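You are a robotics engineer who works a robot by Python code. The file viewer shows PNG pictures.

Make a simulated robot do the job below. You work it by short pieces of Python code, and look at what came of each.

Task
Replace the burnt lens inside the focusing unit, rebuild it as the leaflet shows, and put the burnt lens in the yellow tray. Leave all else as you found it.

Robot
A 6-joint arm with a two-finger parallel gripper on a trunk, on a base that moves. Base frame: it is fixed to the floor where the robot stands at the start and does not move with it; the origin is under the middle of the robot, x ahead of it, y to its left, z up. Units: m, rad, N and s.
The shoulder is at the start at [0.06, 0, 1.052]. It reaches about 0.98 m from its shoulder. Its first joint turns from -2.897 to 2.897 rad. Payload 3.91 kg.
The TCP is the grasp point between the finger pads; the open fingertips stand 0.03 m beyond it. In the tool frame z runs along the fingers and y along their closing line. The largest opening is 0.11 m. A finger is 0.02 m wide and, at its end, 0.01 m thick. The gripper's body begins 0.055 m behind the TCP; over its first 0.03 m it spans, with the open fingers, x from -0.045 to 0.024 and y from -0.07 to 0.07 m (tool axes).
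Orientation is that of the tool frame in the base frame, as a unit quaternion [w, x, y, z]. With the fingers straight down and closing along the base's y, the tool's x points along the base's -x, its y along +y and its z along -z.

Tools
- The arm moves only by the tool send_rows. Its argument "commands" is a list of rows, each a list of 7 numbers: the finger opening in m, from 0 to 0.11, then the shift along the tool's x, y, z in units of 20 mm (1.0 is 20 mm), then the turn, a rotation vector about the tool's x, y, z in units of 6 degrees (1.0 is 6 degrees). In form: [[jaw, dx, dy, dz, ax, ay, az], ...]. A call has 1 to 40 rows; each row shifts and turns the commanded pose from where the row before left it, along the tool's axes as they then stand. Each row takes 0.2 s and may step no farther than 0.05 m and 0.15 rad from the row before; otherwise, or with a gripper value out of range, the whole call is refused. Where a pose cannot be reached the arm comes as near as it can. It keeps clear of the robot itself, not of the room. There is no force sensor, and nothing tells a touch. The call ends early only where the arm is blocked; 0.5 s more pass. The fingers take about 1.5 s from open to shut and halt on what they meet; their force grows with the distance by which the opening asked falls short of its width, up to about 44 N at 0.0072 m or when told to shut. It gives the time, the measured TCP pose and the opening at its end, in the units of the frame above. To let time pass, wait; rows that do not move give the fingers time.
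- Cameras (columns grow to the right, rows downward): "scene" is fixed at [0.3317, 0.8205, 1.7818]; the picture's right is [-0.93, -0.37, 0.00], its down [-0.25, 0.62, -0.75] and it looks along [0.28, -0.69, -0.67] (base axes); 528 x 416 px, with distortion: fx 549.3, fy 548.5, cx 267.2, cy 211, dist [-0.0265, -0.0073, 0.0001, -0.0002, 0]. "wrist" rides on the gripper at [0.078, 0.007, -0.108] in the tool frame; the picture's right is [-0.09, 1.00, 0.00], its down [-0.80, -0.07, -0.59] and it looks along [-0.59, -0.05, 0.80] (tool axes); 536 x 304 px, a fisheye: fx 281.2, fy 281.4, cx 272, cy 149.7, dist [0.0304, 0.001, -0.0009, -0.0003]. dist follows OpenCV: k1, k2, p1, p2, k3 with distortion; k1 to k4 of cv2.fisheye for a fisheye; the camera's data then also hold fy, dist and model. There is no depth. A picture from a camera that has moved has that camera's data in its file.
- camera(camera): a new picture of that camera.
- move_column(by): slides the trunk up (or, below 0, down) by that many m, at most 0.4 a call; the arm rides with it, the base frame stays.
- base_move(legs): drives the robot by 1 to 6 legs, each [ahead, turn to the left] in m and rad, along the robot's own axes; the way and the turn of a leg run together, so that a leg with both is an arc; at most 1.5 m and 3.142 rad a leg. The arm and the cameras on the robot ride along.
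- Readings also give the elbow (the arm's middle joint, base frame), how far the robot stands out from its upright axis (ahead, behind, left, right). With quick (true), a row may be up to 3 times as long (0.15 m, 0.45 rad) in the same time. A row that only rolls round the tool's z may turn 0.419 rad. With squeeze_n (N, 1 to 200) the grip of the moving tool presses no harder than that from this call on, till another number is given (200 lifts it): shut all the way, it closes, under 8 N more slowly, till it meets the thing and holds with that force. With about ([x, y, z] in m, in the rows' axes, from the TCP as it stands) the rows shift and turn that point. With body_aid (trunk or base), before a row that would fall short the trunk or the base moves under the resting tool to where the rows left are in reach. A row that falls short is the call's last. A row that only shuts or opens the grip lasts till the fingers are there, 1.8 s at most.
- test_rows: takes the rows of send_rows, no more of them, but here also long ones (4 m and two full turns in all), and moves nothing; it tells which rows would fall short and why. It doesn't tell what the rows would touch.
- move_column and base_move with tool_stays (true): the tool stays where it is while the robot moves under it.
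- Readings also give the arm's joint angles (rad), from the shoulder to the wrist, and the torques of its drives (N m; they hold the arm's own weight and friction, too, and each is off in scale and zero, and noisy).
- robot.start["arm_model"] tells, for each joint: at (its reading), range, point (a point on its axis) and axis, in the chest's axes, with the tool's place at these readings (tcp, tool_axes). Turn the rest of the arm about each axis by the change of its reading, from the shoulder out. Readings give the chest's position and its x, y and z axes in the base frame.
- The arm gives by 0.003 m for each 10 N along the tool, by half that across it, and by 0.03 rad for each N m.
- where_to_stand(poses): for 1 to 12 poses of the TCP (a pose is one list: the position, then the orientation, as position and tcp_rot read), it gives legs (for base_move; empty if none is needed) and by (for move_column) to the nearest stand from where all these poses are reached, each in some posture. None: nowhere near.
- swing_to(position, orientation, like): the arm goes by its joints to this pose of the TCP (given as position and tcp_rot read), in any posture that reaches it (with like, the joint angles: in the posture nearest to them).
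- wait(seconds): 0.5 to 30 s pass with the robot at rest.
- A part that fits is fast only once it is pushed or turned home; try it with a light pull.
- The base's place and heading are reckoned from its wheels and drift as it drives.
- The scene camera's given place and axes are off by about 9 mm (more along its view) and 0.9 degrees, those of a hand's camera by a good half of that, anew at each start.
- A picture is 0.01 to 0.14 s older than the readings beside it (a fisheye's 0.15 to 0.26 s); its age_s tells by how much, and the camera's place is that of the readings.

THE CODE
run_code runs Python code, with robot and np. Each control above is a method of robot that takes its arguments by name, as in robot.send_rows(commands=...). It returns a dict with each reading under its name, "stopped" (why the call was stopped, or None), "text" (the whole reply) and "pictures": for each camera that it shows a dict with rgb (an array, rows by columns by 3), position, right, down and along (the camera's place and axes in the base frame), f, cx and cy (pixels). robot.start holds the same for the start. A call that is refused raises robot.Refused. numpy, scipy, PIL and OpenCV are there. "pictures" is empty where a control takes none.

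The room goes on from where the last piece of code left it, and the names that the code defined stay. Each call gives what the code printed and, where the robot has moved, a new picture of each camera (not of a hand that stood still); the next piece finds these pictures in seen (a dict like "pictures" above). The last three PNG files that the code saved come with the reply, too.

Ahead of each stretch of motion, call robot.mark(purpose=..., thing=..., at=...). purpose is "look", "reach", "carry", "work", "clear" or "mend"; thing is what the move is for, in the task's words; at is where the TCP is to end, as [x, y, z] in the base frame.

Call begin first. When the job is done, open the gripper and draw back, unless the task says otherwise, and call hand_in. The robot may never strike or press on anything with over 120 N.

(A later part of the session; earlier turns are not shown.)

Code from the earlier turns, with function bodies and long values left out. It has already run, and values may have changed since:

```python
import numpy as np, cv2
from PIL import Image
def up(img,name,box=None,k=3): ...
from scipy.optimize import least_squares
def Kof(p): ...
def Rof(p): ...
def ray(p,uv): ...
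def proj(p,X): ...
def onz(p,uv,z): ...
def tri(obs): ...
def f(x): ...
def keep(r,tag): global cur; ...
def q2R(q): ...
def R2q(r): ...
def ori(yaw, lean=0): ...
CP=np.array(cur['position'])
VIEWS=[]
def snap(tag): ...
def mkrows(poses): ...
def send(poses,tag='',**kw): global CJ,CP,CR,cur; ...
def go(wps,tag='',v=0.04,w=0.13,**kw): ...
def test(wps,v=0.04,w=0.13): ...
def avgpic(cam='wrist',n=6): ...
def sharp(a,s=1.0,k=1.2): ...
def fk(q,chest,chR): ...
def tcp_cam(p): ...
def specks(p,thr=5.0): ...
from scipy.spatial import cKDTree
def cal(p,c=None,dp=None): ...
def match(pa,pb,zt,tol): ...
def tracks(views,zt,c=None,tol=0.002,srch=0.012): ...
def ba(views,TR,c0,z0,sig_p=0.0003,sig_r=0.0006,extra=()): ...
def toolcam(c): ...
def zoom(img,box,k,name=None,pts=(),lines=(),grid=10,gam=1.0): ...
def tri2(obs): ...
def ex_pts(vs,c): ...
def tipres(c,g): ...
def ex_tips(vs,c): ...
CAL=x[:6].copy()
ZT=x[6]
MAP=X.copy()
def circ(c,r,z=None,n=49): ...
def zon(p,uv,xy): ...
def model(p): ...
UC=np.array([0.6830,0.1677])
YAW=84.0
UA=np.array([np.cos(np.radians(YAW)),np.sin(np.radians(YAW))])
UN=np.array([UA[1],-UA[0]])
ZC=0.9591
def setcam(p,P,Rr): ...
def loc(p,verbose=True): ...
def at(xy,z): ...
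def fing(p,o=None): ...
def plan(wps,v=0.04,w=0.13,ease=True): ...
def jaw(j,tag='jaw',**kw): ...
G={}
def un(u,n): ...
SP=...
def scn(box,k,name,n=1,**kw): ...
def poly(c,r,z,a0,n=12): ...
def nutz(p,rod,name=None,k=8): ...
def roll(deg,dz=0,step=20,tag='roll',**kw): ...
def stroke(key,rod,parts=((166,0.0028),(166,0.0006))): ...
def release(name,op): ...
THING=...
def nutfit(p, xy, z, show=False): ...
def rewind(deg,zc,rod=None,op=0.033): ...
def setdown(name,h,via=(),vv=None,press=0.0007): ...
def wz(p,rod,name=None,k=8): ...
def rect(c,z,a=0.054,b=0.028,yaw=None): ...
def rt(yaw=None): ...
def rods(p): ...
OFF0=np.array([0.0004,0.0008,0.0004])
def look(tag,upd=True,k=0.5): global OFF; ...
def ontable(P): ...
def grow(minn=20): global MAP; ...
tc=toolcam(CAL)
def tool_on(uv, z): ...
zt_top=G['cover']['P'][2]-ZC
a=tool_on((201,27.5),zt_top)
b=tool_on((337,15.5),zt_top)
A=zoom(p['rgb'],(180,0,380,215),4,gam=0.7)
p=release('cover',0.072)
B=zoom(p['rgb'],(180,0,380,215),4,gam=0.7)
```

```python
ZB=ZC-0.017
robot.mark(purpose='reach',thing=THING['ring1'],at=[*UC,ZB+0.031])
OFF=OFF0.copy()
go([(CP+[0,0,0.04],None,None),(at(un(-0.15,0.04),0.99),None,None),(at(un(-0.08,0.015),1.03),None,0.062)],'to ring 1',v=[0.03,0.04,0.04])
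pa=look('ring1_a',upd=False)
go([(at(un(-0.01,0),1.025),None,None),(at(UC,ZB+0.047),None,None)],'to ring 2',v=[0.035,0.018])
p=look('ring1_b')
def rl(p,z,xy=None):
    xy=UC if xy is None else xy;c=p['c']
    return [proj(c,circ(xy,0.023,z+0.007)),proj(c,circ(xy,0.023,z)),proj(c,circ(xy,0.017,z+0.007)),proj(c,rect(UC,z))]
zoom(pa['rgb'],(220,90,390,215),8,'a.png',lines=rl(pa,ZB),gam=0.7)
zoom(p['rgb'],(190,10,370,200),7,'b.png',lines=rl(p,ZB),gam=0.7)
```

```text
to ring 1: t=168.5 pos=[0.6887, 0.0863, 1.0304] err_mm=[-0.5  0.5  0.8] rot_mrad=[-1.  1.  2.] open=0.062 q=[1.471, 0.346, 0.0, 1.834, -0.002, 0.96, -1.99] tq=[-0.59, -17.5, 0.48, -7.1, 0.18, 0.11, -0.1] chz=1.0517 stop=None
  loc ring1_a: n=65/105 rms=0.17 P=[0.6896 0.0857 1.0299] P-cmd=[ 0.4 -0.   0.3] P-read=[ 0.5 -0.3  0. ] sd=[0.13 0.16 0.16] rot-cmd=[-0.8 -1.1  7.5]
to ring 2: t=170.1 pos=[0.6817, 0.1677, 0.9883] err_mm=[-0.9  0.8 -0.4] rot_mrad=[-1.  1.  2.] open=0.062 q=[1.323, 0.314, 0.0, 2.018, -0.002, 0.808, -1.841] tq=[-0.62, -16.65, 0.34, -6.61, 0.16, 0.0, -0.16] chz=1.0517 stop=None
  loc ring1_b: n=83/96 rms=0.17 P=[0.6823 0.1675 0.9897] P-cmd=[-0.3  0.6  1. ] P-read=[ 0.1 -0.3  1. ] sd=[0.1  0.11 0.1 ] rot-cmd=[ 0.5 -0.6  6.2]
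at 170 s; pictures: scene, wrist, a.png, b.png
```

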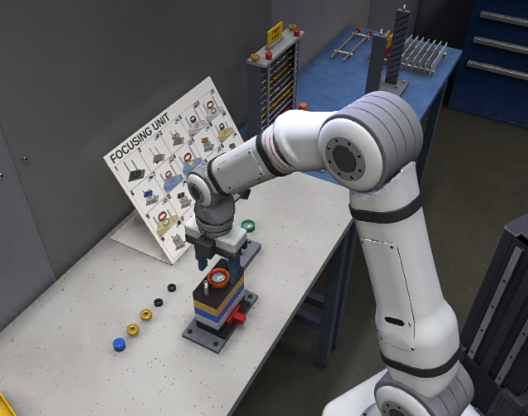

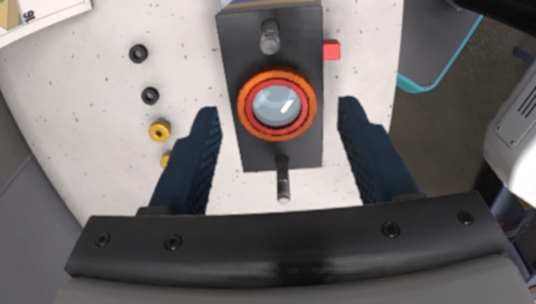

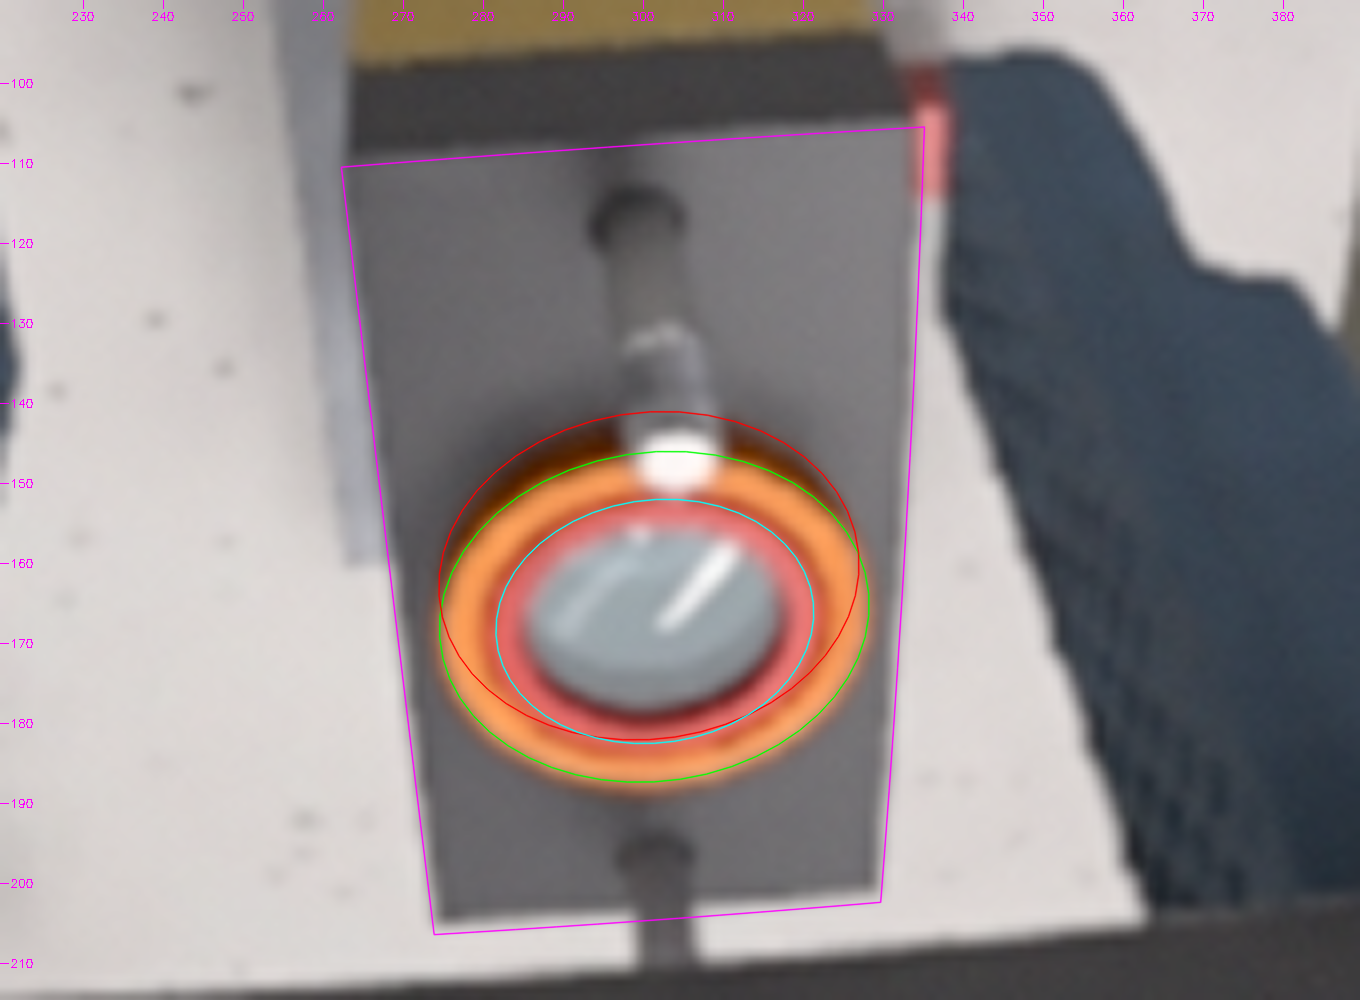

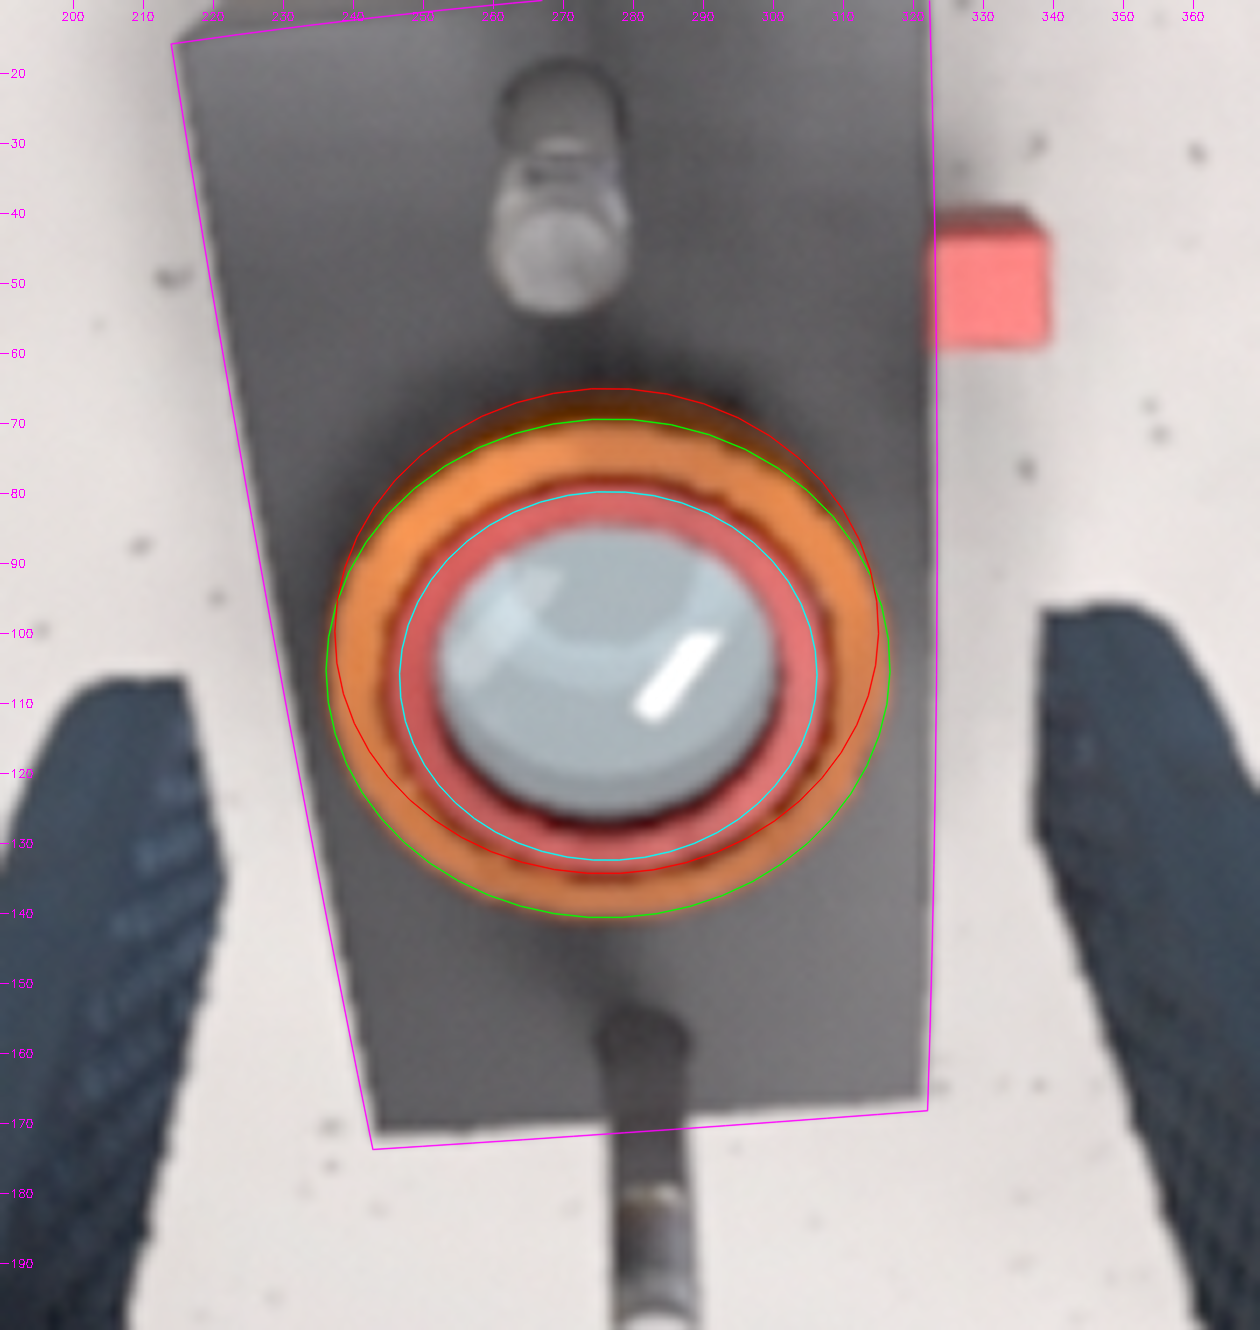

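```python
def fitedges(curves,x0,sig=None,srch=(3,1.5,1.0),verbose=True):
    # curves: list of (cam dict with rgb, fn(x)->Nx3 points in order, feature fn or None, sign)
    x=np.array(x0,float);x0=x.copy()
    for sr in srch:
        obs=[]
        for c,fn,feat,sign in curves:
            U=proj(c,fn(x));t=np.gradient(U,axis=0);t/=np.linalg.norm(t,axis=1,keepdims=True);n=np.c_[t[:,1],-t[:,0]]
            ss=np.arange(-sr-1,sr+1.01,0.2);Q=(U[:,None]+n[:,None]*ss[None,:,None]).astype(np.float32)
            im=c['rgb'].astype(np.float32);im=im if feat is None else feat(im)
            S=cv2.remap(im,Q[...,0],Q[...,1],cv2.INTER_CUBIC)
            if S.ndim==2:S=S[...,None]
            D=S[:,4:]-S[:,:-4];D=np.linalg.norm(D,axis=2) if not sign else np.clip(sign*D[...,0],0,None)
            s2=ss[2:-2];k=D.argmax(1);ok=(k>0)&(k<len(s2)-1)&(D.max(1)>4)&(U[:,1]>2)&(U[:,1]<212)
            w=np.clip(D-0.75*D.max(1,keepdims=True),0,None)*(abs(np.arange(len(s2))[None]-k[:,None])<5);off=(w*s2).sum(1)/np.maximum(w.sum(1),1e-9)
            obs.append((c,fn,ok,U+n*off[:,None],n))
        def f(x):
            e=[((proj(c,fn(x))-Q)*n).sum(1)[ok]/0.3 for c,fn,ok,Q,n in obs]
            if sig is not None: e.append((x-x0)/np.array(sig))
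            return np.concatenate(e)
        r=least_squares(f,x,x_scale=1e-3,loss='cauchy',f_scale=1.0);x=r.x
    if verbose: print('  fit',np.round(x,5),'sd_mm',np.round(np.sqrt(np.diag(np.linalg.pinv(r.jac.T@r.jac)))*1000,2),'n',[int(o[2].sum()) for o in obs],'med px',round(np.median(abs(r.fun))*0.3,2))
    return x
def arc(c,r,z,a0,a1,n=30):
    a=np.radians(np.linspace(a0,a1,n));return np.c_[c[0]+r*np.cos(a),c[1]+r*np.sin(a),np.full(n,z)]
def side(c,z,k,yaw,a=0.054,b=0.028,t0=0.08,t1=0.92,n=20):
    ua=np.array([np.cos(yaw),np.sin(yaw)]);n_=np.array([ua[1],-ua[0]])
    cs=[np.array(c[:2])+s*a*ua+t*b*n_ for s,t in[(-1,-1),(1,-1),(1,1),(-1,1),(-1,-1)]]
    A_,B_=cs[k],cs[k+1];P=A_+(B_-A_)*np.linspace(t0,t1,n)[:,None];return np.c_[P,np.full(n,z)]
pb=p
def platefit(views,c0,z0,yaw0=YAW,ks=(0,1,2,3),sig=None):
    cv=[(v['c'],(lambda x,k=k:side(x,x[2],k,x[3])),None,0) for v in views for k in ks]
    x=fitedges(cv,[c0[0],c0[1],z0,np.radians(yaw0)],sig);print('   yaw',np.degrees(x[3]),'offset u,n mm',np.round([(x[:2]-UC)@UA*1000,(x[:2]-UC)@UN*1000],2));return x
V=lambda t:[v for v in VIEWS if v['tag']==t][-1]
platefit([pa,pb],UC,ZB-0.0015)
platefit([V('cover2'),V('cover1'),V('cap3')],UC,ZC)
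org=lambda im:im[...,0]-im[...,2]
xr=fitedges([(v['c'],lambda x:arc(x,x[3],x[2],-20,190),None,0) for v in(pa,pb)]+[(v['c'],lambda x:arc(x,x[3],x[2],200,330),None,0) for v in(pa,pb)],[*UC,0.9495,0.023])
xb=fitedges([(v['c'],lambda x:arc(xr,xr[3],x[0],215,310),org,0) for v in(pa,pb)],[0.9415])
```

```text
fit [0.6829 0.1677 0.9405 1.4671] sd_mm [0.03 0.09 0.12 1.09] n [20, 19, 20, 19, 20, 19, 20, 20] med px 0.14
   yaw 84.05803772126275 offset u,n mm [-0.03 -0.06]
  fit [0.6829 0.1675 0.9596 1.4677] sd_mm [0.03 0.04 0.07 0.85] n [20, 18, 20, 20, 20, 19, 20, 19, 11, 15, 19, 19] med px 0.19
   yaw 84.09245629825867 offset u,n mm [-0.21 -0.09]
  fit [0.683  0.1676 0.9498 0.0227] sd_mm [0.05 0.17 0.27 0.05] n [30, 30, 26, 30] med px 0.18
  fit [0.9423] sd_mm [0.17] n [18, 26] med px 0.56
at 170 s; pictures: none, as the robot has not moved
```

```python
ZB=0.9405
go([(at(UC,ZB+0.032),None,0.058)],'down ring1',v=0.009)
p=look('ring1_c',upd=False)
jaw(0.0,'grip ring1',squeeze_n=18)
p=look('ring1_d',upd=False)
G['ring1']=dict(P=p['P'].copy(),R=p['R'],cp=CP.copy(),img=p['rgb'].copy(),open=p['open'],h=p['P'][2]-ZB,v=p)
A=zoom(p['rgb'],(200,40,360,200),5,lines=rl(p,ZB+0.002),gam=0.7)
robot.mark(purpose='carry',thing=THING['ring1'],at=[*SP['ring1'],0.851])
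go([(CP+[0,0,0.016],None,None)],'lift ring1',v=0.006)
p=look('ring1_e',upd=False)
Image.fromarray(np.hstack([A,zoom(p['rgb'],(200,40,360,200),5,gam=0.7)])).save('a.png')
```

```text
down ring1: t=171.2 pos=[0.6836, 0.1659, 0.9713] err_mm=[ 0.7 -1.1 -0.5] rot_mrad=[-1.  1.  2.] open=0.0583 q=[1.326, 0.344, 0.0, 2.028, -0.002, 0.77, -1.845] tq=[-0.47, -16.95, 0.25, -6.55, 0.02, -0.05, -0.11] chz=1.0517 stop=None
  loc ring1_c: n=74/86 rms=0.16 P=[0.6828 0.1666 0.9726] P-cmd=[-0.2 -0.4  0.8] P-read=[-0.6  0.7  1.1] sd=[0.09 0.11 0.09] rot-cmd=[-0.4  0.2  6.5]
grip ring1: t=172.4 pos=[0.684, 0.1661, 0.9715] err_mm=[ 1.1 -0.9 -0.3] rot_mrad=[-1.  1.  2.] open=0.0447 q=[1.326, 0.344, 0.0, 2.025, -0.002, 0.771, -1.845] tq=[-0.23, -16.9, 0.41, -6.29, 0.17, 0.04, -0.13] chz=1.0517 stop=None
  loc ring1_d: n=71/83 rms=0.15 P=[0.6833 0.1665 0.9718] P-cmd=[ 0.4 -0.5 -0.1] P-read=[-0.6  0.4  0.1] sd=[0.09 0.13 0.1 ] rot-cmd=[-0.2  1.2  6.7]
lift ring1: t=173.6 pos=[0.6825, 0.1668, 0.9883] err_mm=[-0.4 -0.2  0.5] rot_mrad=[-1.  1.  2.] open=0.044 q=[1.325, 0.318, 0.0, 2.014, -0.002, 0.81, -1.843] tq=[-0.62, -16.56, 0.27, -6.83, 0.04, 0.04, -0.02] chz=1.0517 stop=None
  loc ring1_e: n=79/87 rms=0.13 P=[0.6827 0.167  0.9864] P-cmd=[-0.2 -0.  -1.5] P-read=[-0.2  0.  -1.2] sd=[0.1  0.12 0.11] rot-cmd=[1.3 1.1 6.7]
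at 174 s; pictures: scene, wrist, a.png
```

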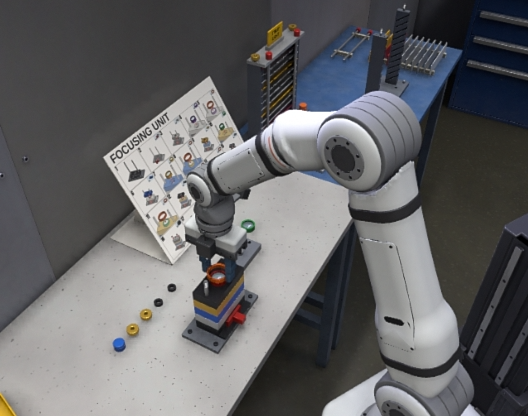

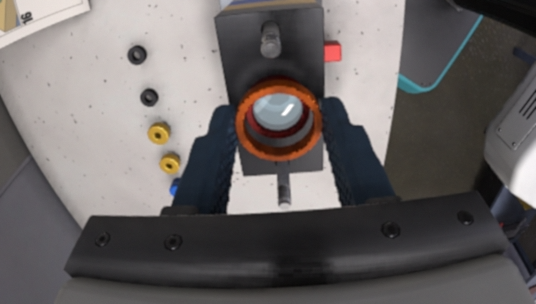

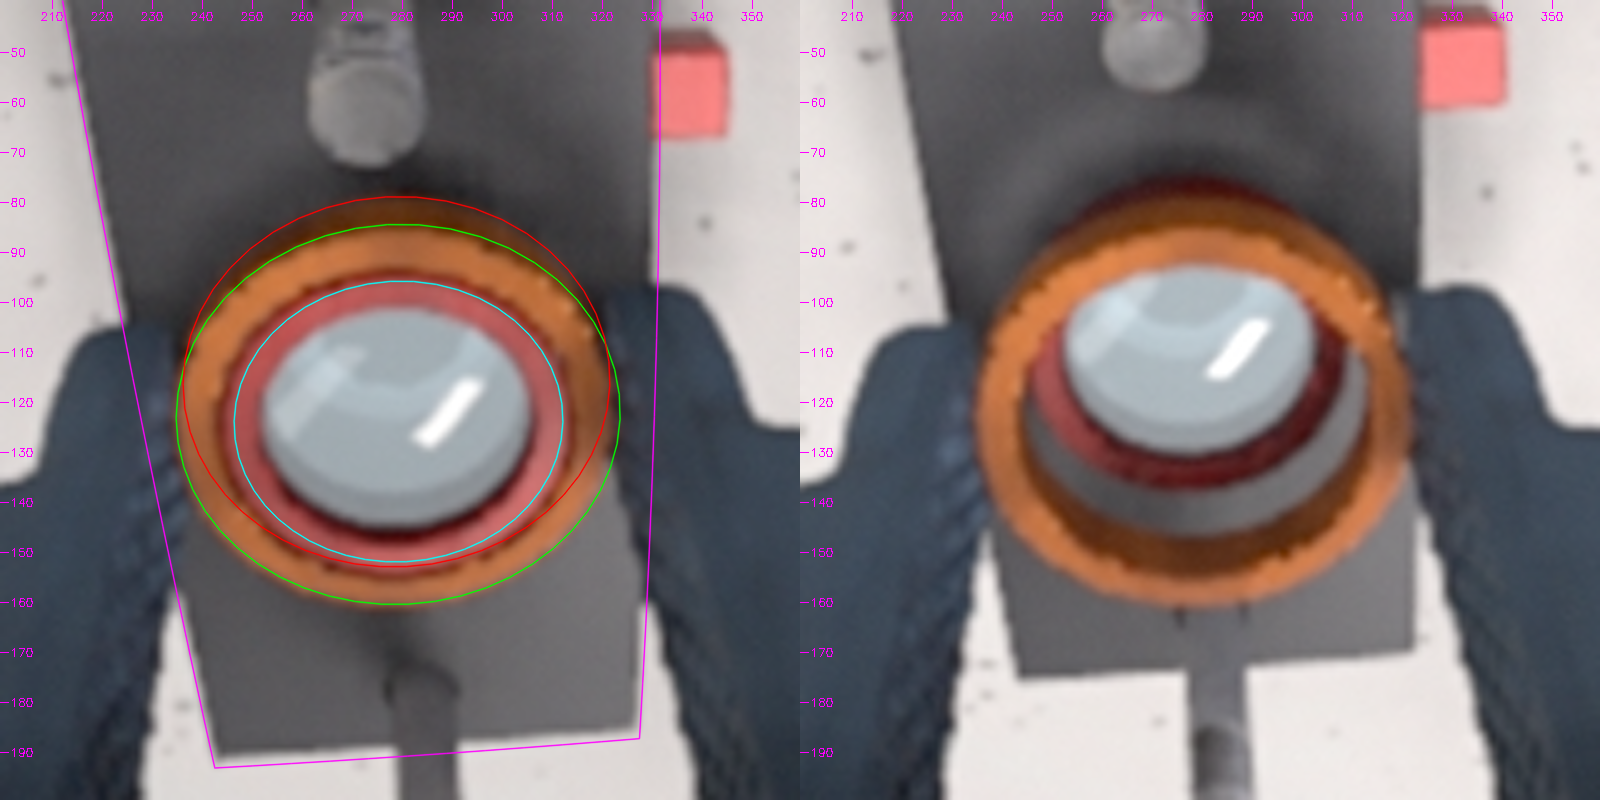

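```python
OFF=OFF0.copy()
p=setdown('ring1',G['ring1']['h'],via=[(at(UC,1.026),None,None),(at(un(0.11,0.03),1.022),None,None),(at(un(0.195,0.05),0.96),None,None)],vv=[0.025,0.04,0.04],press=0.0)
A=zoom(p['rgb'],(200,40,360,200),4,gam=0.7)
p=release('ring1',0.058);B=zoom(p['rgb'],(200,40,360,200),4,gam=0.7)
robot.mark(purpose='reach',thing=THING['red'],at=[*UC,ZB+0.0315])
OFF=OFF0.copy()
go([(CP+[0,0,0.04],None,None),(at(un(0.19,0.048),0.96),None,None),(at(un(0.10,0.025),1.026),None,0.05),(at(un(0.01,0),1.026),None,None),(at(UC,ZB+0.046),None,None)],'to red',v=[0.03,0.04,0.04,0.04,0.018])
p=look('red_a')
C=zoom(p['rgb'],(200,40,360,200),4,lines=[proj(p['c'],circ(UC,0.0175,ZB+0.008)),proj(p['c'],circ(UC,0.0175,ZB))],gam=0.7)
Image.fromarray(np.hstack([A,B,C])).save('a.png')
```

```text
to spot: t=176.5 pos=[0.7527, 0.3633, 0.8547] err_mm=[-0.5  2.7 -2.3] rot_mrad=[-1.  1.  2.] open=0.044 q=[0.888, 0.625, 0.0, 1.955, -0.002, 0.562, -1.407] tq=[-0.81, -21.28, 0.23, -5.14, -0.04, -0.05, -0.03] chz=1.0517 stop=None
  loc ring1_above: n=64/80 rms=0.26 P=[0.7549 0.3638 0.8578] P-cmd=[1.7 3.2 0.8] P-read=[1.1 0.1 2.7] sd=[0.04 0.04 0.03] rot-cmd=[1.1 0.7 5.4]
set ring1: t=177.3 pos=[0.7519, 0.362, 0.8506] err_mm=[-0.7  2.6  0.8] rot_mrad=[-1.  1.  2.] open=0.044 q=[0.894, 0.635, 0.0, 1.958, -0.002, 0.546, -1.412] tq=[-0.31, -20.71, 0.42, -4.81, -0.02, 0.04, -0.07] chz=1.0517 stop=None
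  loc ring1_set: n=59/71 rms=0.26 P=[0.7532 0.3613 0.8492] P-cmd=[ 0.6  2.  -0.6] P-read=[ 0.4 -0.3 -1.5] sd=[0.04 0.03 0.03] rot-cmd=[2.  1.  5.7]
release ring1: t=177.8 pos=[0.7518, 0.362, 0.8505] err_mm=[-0.8  2.6  0.7] rot_mrad=[-1.  1.  2.] open=0.0584 q=[0.894, 0.635, 0.0, 1.96, -0.002, 0.546, -1.412] tq=[-0.54, -20.69, 0.52, -4.83, 0.03, -0.02, -0.02] chz=1.0517 stop=None
  loc ring1_rel: n=60/66 rms=0.26 P=[0.7526 0.3611 0.8491] P-cmd=[ 0.   1.8 -0.7] P-read=[-0.2 -0.5 -1.5] sd=[0.04 0.03 0.03] rot-cmd=[1.8 0.1 5.9]
to red: t=180.7 pos=[0.6834, 0.1668, 0.986] err_mm=[ 0.8 -0.1 -0.1] rot_mrad=[0. 3. 2.] open=0.0502 q=[1.325, 0.321, 0.0, 2.012, 0.0, 0.808, -1.843] tq=[-0.43, -16.78, 0.54, -6.57, -0.05, -0.06, -0.06] chz=1.0517 stop=None
  loc red_a: n=73/81 rms=0.16 P=[0.6836 0.1675 0.9869] P-cmd=[1.  0.6 0.8] P-read=[-0.   0.5  1. ] sd=[0.11 0.13 0.12] rot-cmd=[0.6 2.4 7. ]
at 181 s; pictures: scene, wrist, a.png
```

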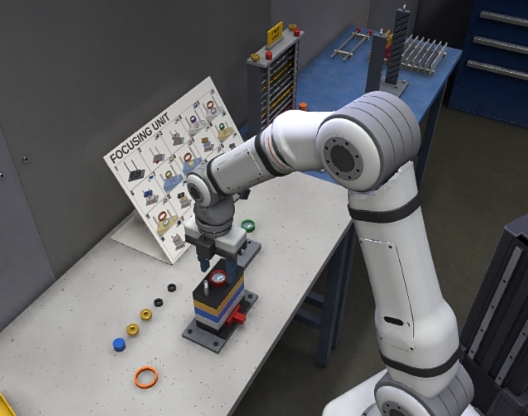

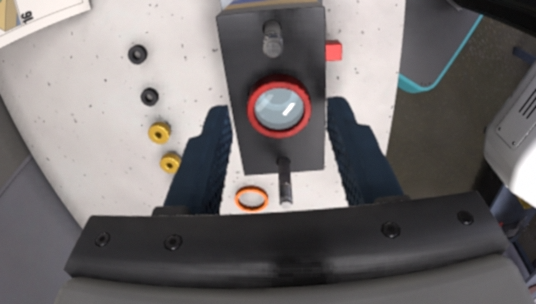

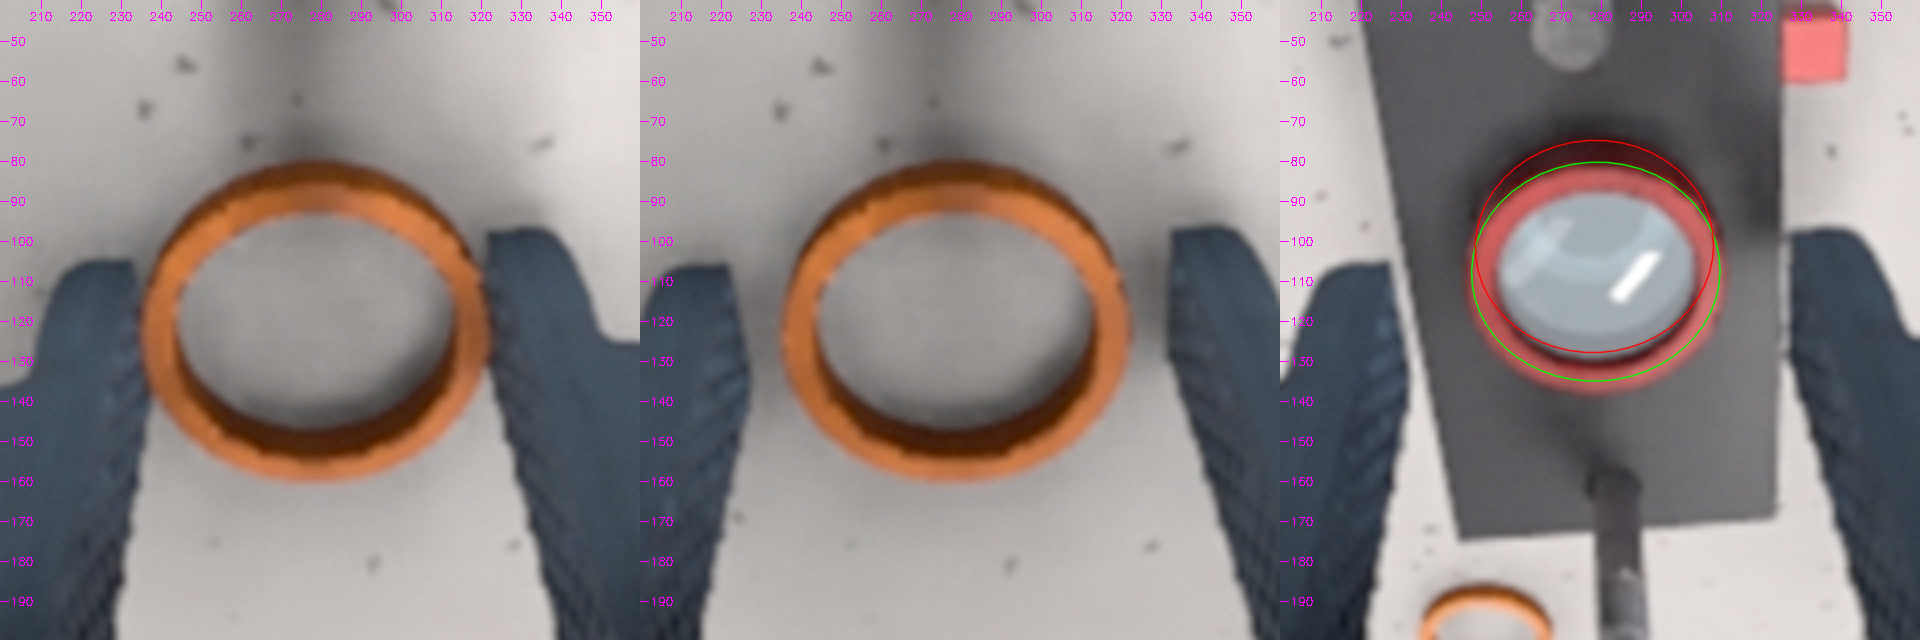

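```python
ZB=0.9415
go([(at(UC,ZB+0.0318),None,0.048)],'down red',v=0.008)
pb=look('red_b',upd=False)
red=lambda im:im[...,0]-im[...,1]
xl=fitedges([(v['c'],lambda x:arc(x,x[3],x[2],-10,180),red,-1) for v in(V('red_a'),pb)]+[(v['c'],lambda x:arc(x,x[3],x[2],200,330),lambda im:im[...,0],-1) for v in(V('red_a'),pb)],[*UC,0.9505,0.018],sig=[.001,.001,.002,.001])
jaw(0.0,'grip red',squeeze_n=18)
p=look('red_c',upd=False)
G['red']=dict(P=p['P'].copy(),R=p['R'],cp=CP.copy(),img=p['rgb'].copy(),open=p['open'],v=p)
A=zoom(p['rgb'],(210,50,350,180),6,lines=[proj(p['c'],circ(xl,xl[3],xl[2]))],gam=0.7)
robot.mark(purpose='carry',thing=THING['red'],at=[*SP['red'],0.856])
go([(CP+[0,0,0.018],None,None)],'lift red',v=0.006)
p=look('red_d',upd=False)
Image.fromarray(np.hstack([A,zoom(p['rgb'],(210,50,350,180),6,gam=0.7)])).save('a.png')
_=scn((180,230,260,320),11,'b.png')
```

```text
down red: t=181.6 pos=[0.6815, 0.1674, 0.973] err_mm=[-0.8  0.4  0.3] rot_mrad=[0. 3. 2.] open=0.0493 q=[1.325, 0.344, 0.0, 2.025, 0.0, 0.777, -1.843] tq=[-0.67, -16.98, 0.27, -6.36, 0.04, -0.06, -0.04] chz=1.0517 stop=None
  loc red_b: n=71/84 rms=0.13 P=[0.6835 0.167  0.9746] P-cmd=[ 1.2 -0.   1.8] P-read=[ 0.4 -0.6  2.2] sd=[0.09 0.12 0.1 ] rot-cmd=[1.7 3.  6.8]
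  fit [0.6826 0.1633 0.9502 0.018 ] sd_mm [0.15 0.83 1.56 0.21] n [13, 11, 6, 7] med px 0.27
grip red: t=182.8 pos=[0.6827, 0.1676, 0.9733] err_mm=[0.4 0.6 0.6] rot_mrad=[0. 3. 2.] open=0.035 q=[1.325, 0.342, 0.0, 2.025, 0.0, 0.777, -1.845] tq=[-0.18, -16.58, 0.62, -6.25, 0.01, -0.06, -0.03] chz=1.0517 stop=None
  loc red_c: n=69/81 rms=0.15 P=[0.6833 0.1669 0.9732] P-cmd=[ 0.9 -0.1  0.5] P-read=[ 0.1 -0.9  0. ] sd=[0.09 0.13 0.1 ] rot-cmd=[2.6 2.7 6.9]
lift red: t=184.2 pos=[0.6821, 0.1668, 0.9903] err_mm=[-0.2 -0.2 -0.4] rot_mrad=[0. 3. 2.] open=0.035 q=[1.325, 0.314, 0.0, 2.007, 0.0, 0.822, -1.845] tq=[-0.65, -16.66, 0.47, -6.81, 0.03, -0.03, -0.09] chz=1.0517 stop=None
  loc red_d: n=69/84 rms=0.11 P=[0.6834 0.1667 0.9894] P-cmd=[ 1.1 -0.3 -1.3] P-read=[ 0.9 -0.1 -0.7] sd=[0.1  0.14 0.11] rot-cmd=[1.6 3.8 7. ]
at 184 s; pictures: scene, wrist, a.png, b.png
```

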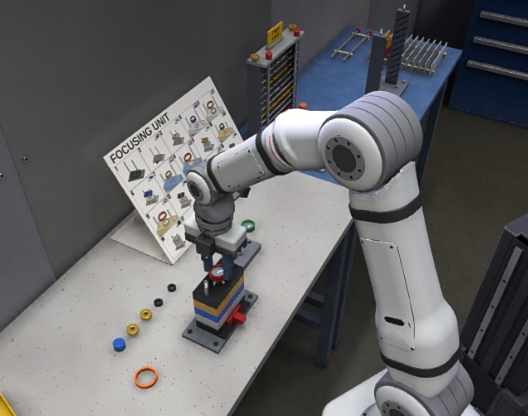

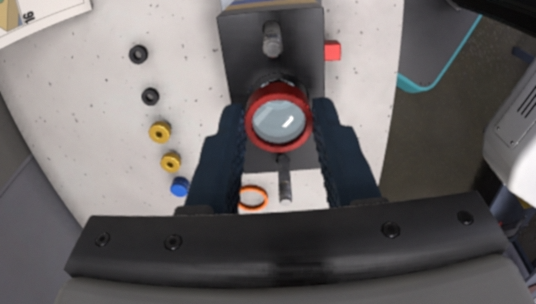

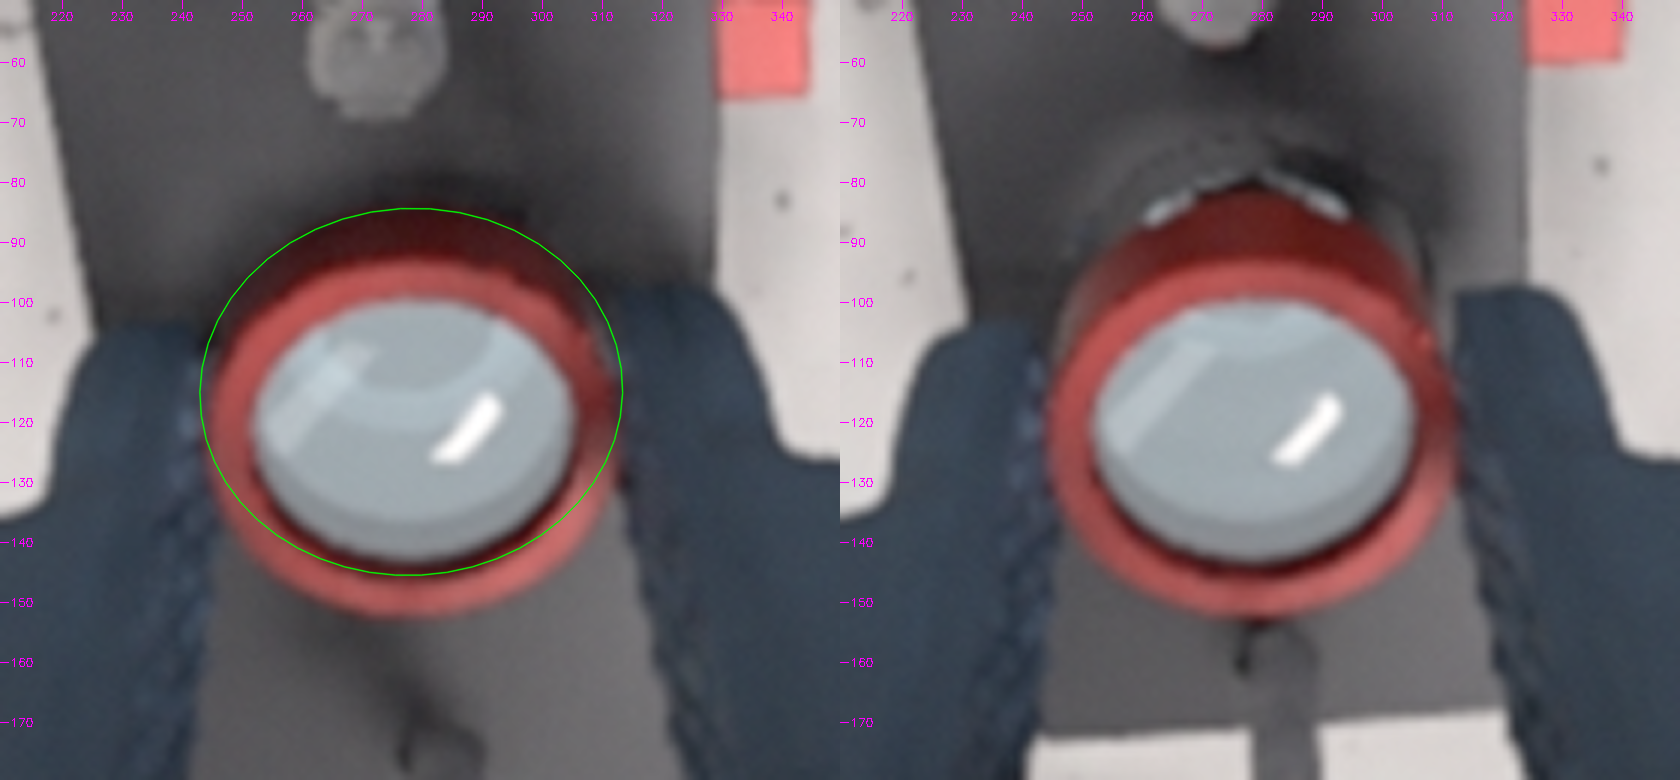

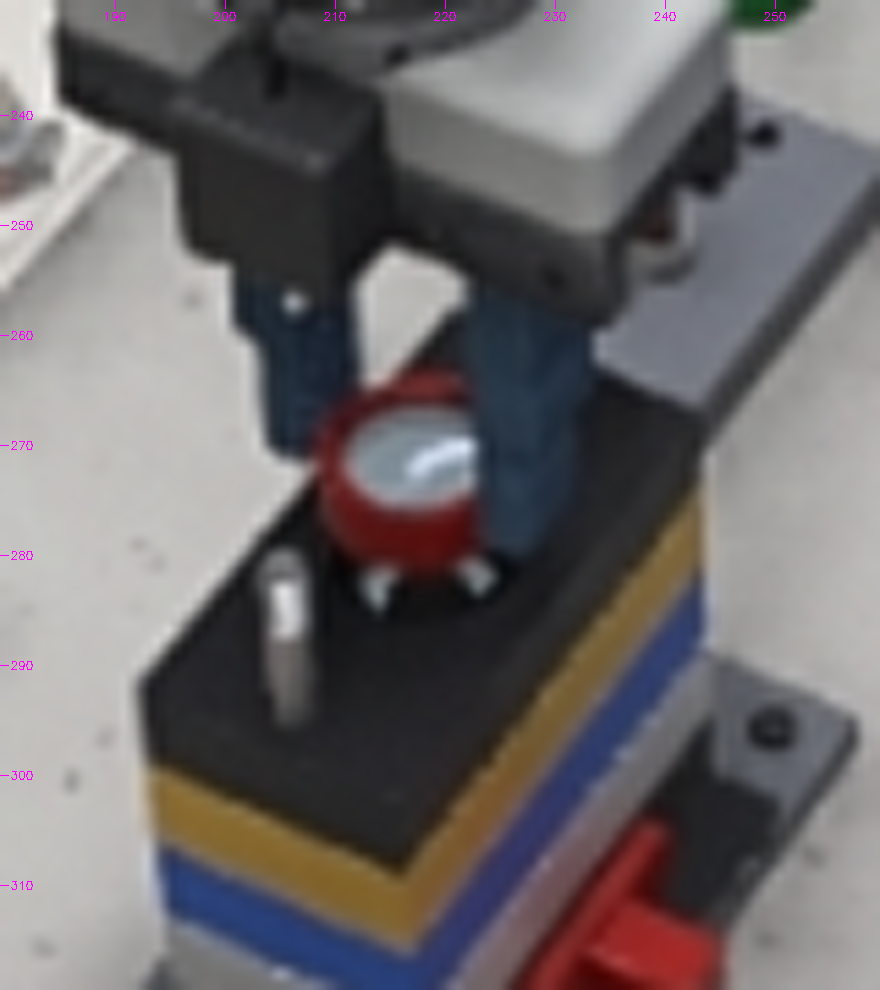

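```python
OFF=OFF0+[0.0003,0.001,0]
go([(at(UC,1.032),None,None),(at(un(0.12,0.025),1.028),None,None),(at(un(0.24,0.048),0.95),None,None),(at(SP['red'],0.90),None,None),(at(SP['red'],ZT+0.045),None,None)],'carry red',v=[0.025,0.04,0.04,0.04,0.02])
p=look('red_e')
def tcam(p):
    q=dict(tc);q['rgb']=p['rgb'];return q
# circles in tool axes: the camera is on the +x side
def tfit(p,r,z,h,near=(-65,65),far=(125,235),x0=0.0,sig=(.002,.001,.002,.002,.0002)):
    c=tcam(p)
    x=fitedges([(c,lambda x:arc(x,x[4],x[2],*far),None,0),(c,lambda x:arc(x,x[4],x[2],*near),None,0),(c,lambda x:arc(x,x[4],x[2]+x[3],-45,45),None,0)],[x0,0,z,h,r],sig=sig)
    return x,[proj(c,circ(x,x[4],x[2])),proj(c,circ(x,x[4],x[2]+x[3]))]
x,L=tfit(p,0.0178,0.0227,0.014,x0=-0.0008)
zoom(p['rgb'],(210,50,350,180),8,'a.png',lines=L,gam=0.7)
```

```text
carry red: t=187.4 pos=[0.7563, 0.419, 0.8639] err_mm=[-2.9 -0.2  0.2] rot_mrad=[0. 3. 2.] open=0.035 q=[0.78, 0.627, 0.0, 1.922, 0.002, 0.595, -1.302] tq=[-0.49, -21.16, 0.28, -5.79, 0.05, 0.08, -0.03] chz=1.0517 stop=None
  loc red_e: n=50/78 rms=0.30 P=[0.7568 0.4186 0.8621] P-cmd=[-2.4 -0.7 -1.7] P-read=[-0.2  0.5 -1.4] sd=[0.04 0.04 0.04] rot-cmd=[2.1 1.9 5.6]
  fit [-0.0014  0.      0.0238  0.0147  0.0177] sd_mm [1.07 0.07 1.75 0.28 0.25] n [30, 27, 30] med px 0.13
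at 187 s; pictures: scene, wrist, a.png
```

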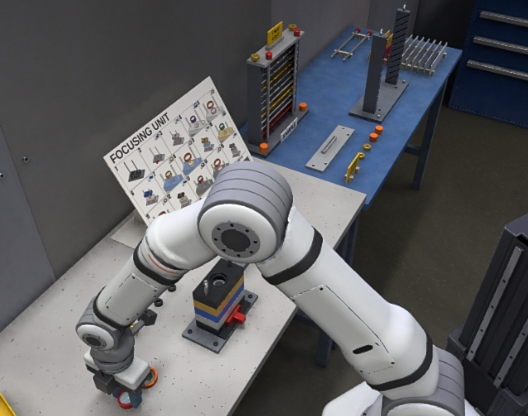

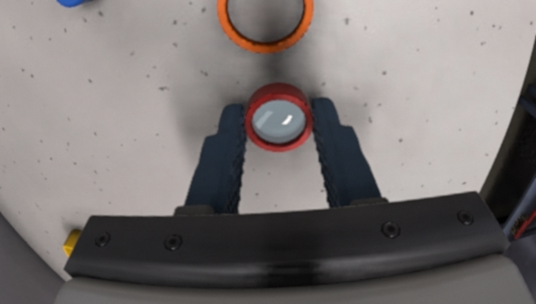

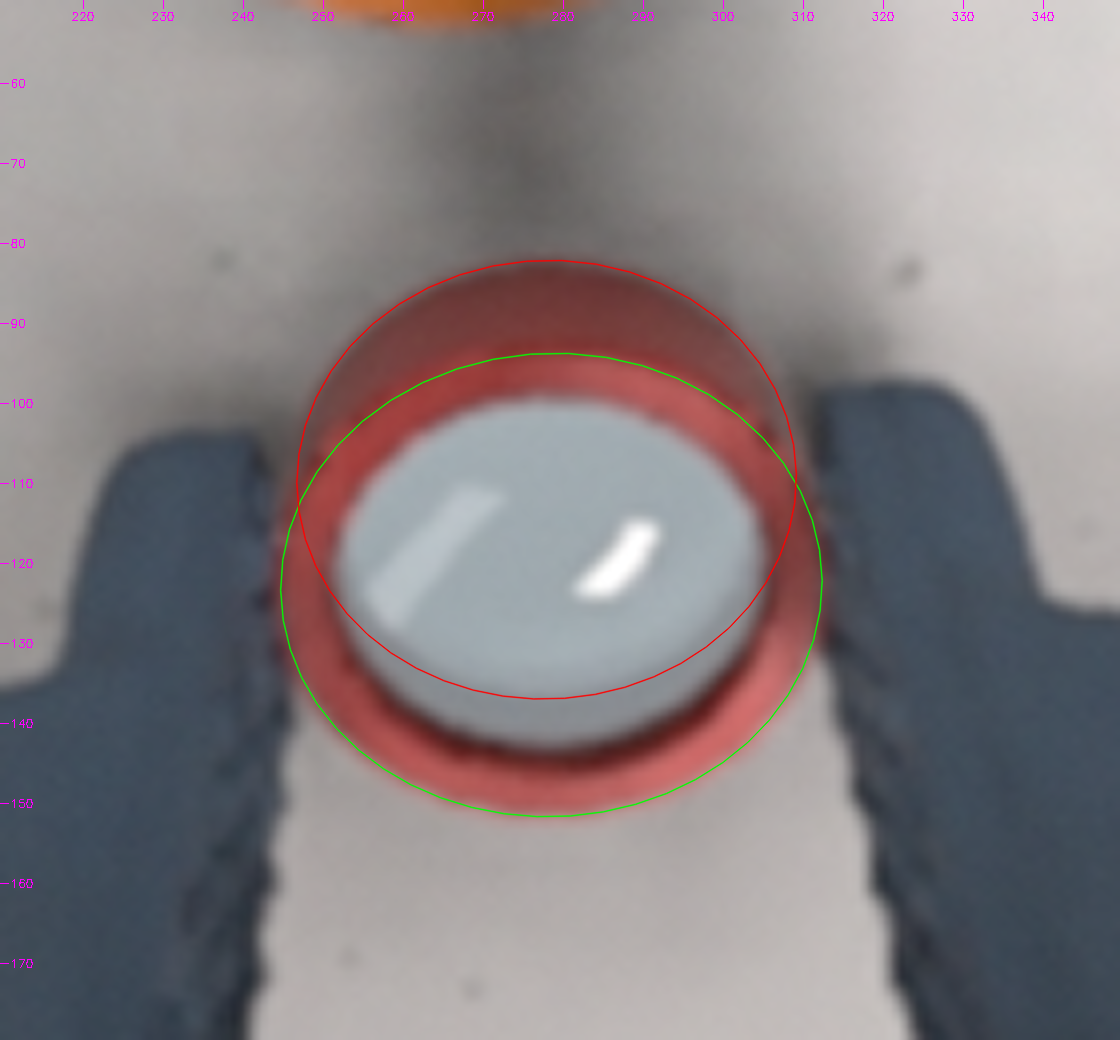

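```python
G['red']['h']=0.0372
go([(at(SP['red'],ZT+0.0372-0.0005),None,None)],'set red',v=0.004)
p=look('red_set',upd=False);A=zoom(p['rgb'],(210,50,350,180),5,gam=0.7)
p=release('red',0.05);B=zoom(p['rgb'],(210,50,350,180),5,gam=0.7)
Image.fromarray(np.hstack([A,B])).save('a.png')
robot.mark(purpose='reach',thing=THING['black'],at=[*UC,ZB+0.014])
OFF=OFF0.copy()
go([(CP+[0,0,0.04],None,None),(at(un(0.22,0.045),0.95),None,0.075),(at(un(0.10,0.022),1.026),None,None),(at(un(0.01,0),1.026),None,None),(at(UC,ZB+0.034),None,None)],'to black',v=[0.03,0.04,0.04,0.04,0.02])
p=look('black_a')
zoom(p['rgb'],(180,0,380,215),6,'b.png',lines=[proj(p['c'],rect(UC,ZB)),proj(p['c'],circ(UC,0.0185,ZB))],gam=0.6)
```

```text
set red: t=188.5 pos=[0.7622, 0.4212, 0.8581] err_mm=[1.3 0.2 1.6] rot_mrad=[0. 3. 2.] open=0.035 q=[0.777, 0.644, 0.0, 1.911, 0.002, 0.59, -1.297] tq=[-0.5, -20.67, 0.23, -5.81, -0.04, 0.02, -0.01] chz=1.0517 stop=None
  loc red_set: n=49/70 rms=0.32 P=[0.7594 0.421  0.8565] P-cmd=[-1.5 -0.   0.1] P-read=[-2.2 -0.5 -0.8] sd=[0.04 0.04 0.04] rot-cmd=[1.7 1.9 6.1]
release red: t=189.1 pos=[0.7623, 0.4214, 0.8579] err_mm=[1.4 0.4 1.4] rot_mrad=[0. 3. 2.] open=0.0498 q=[0.775, 0.644, 0.0, 1.909, 0.0, 0.59, -1.295] tq=[-0.73, -21.02, 0.29, -5.38, 0.04, -0.02, -0.1] chz=1.0517 stop=None
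  loc red_rel: n=49/77 rms=0.32 P=[0.7601 0.4216 0.8561] P-cmd=[-0.8  0.6 -0.3] P-read=[-1.6 -0.1 -1. ] sd=[0.04 0.04 0.04] rot-cmd=[2.4 2.2 6.2]
to black: t=192.4 pos=[0.6813, 0.1672, 0.9749] err_mm=[-1.3  0.3 -0.2] rot_mrad=[0. 3. 2.] open=0.0751 q=[1.323, 0.339, 0.0, 2.025, 0.0, 0.78, -1.841] tq=[-0.69, -16.56, 0.51, -6.83, -0.03, -0.09, -0.04] chz=1.0517 stop=None
  loc black_a: n=79/93 rms=0.15 P=[0.6826 0.1681 0.9751] P-cmd=[0.  1.2 0. ] P-read=[0.9 0.2 0.6] sd=[0.08 0.1  0.09] rot-cmd=[1.8 3.4 6.5]
at 192 s; pictures: scene, wrist, a.png, b.png
```

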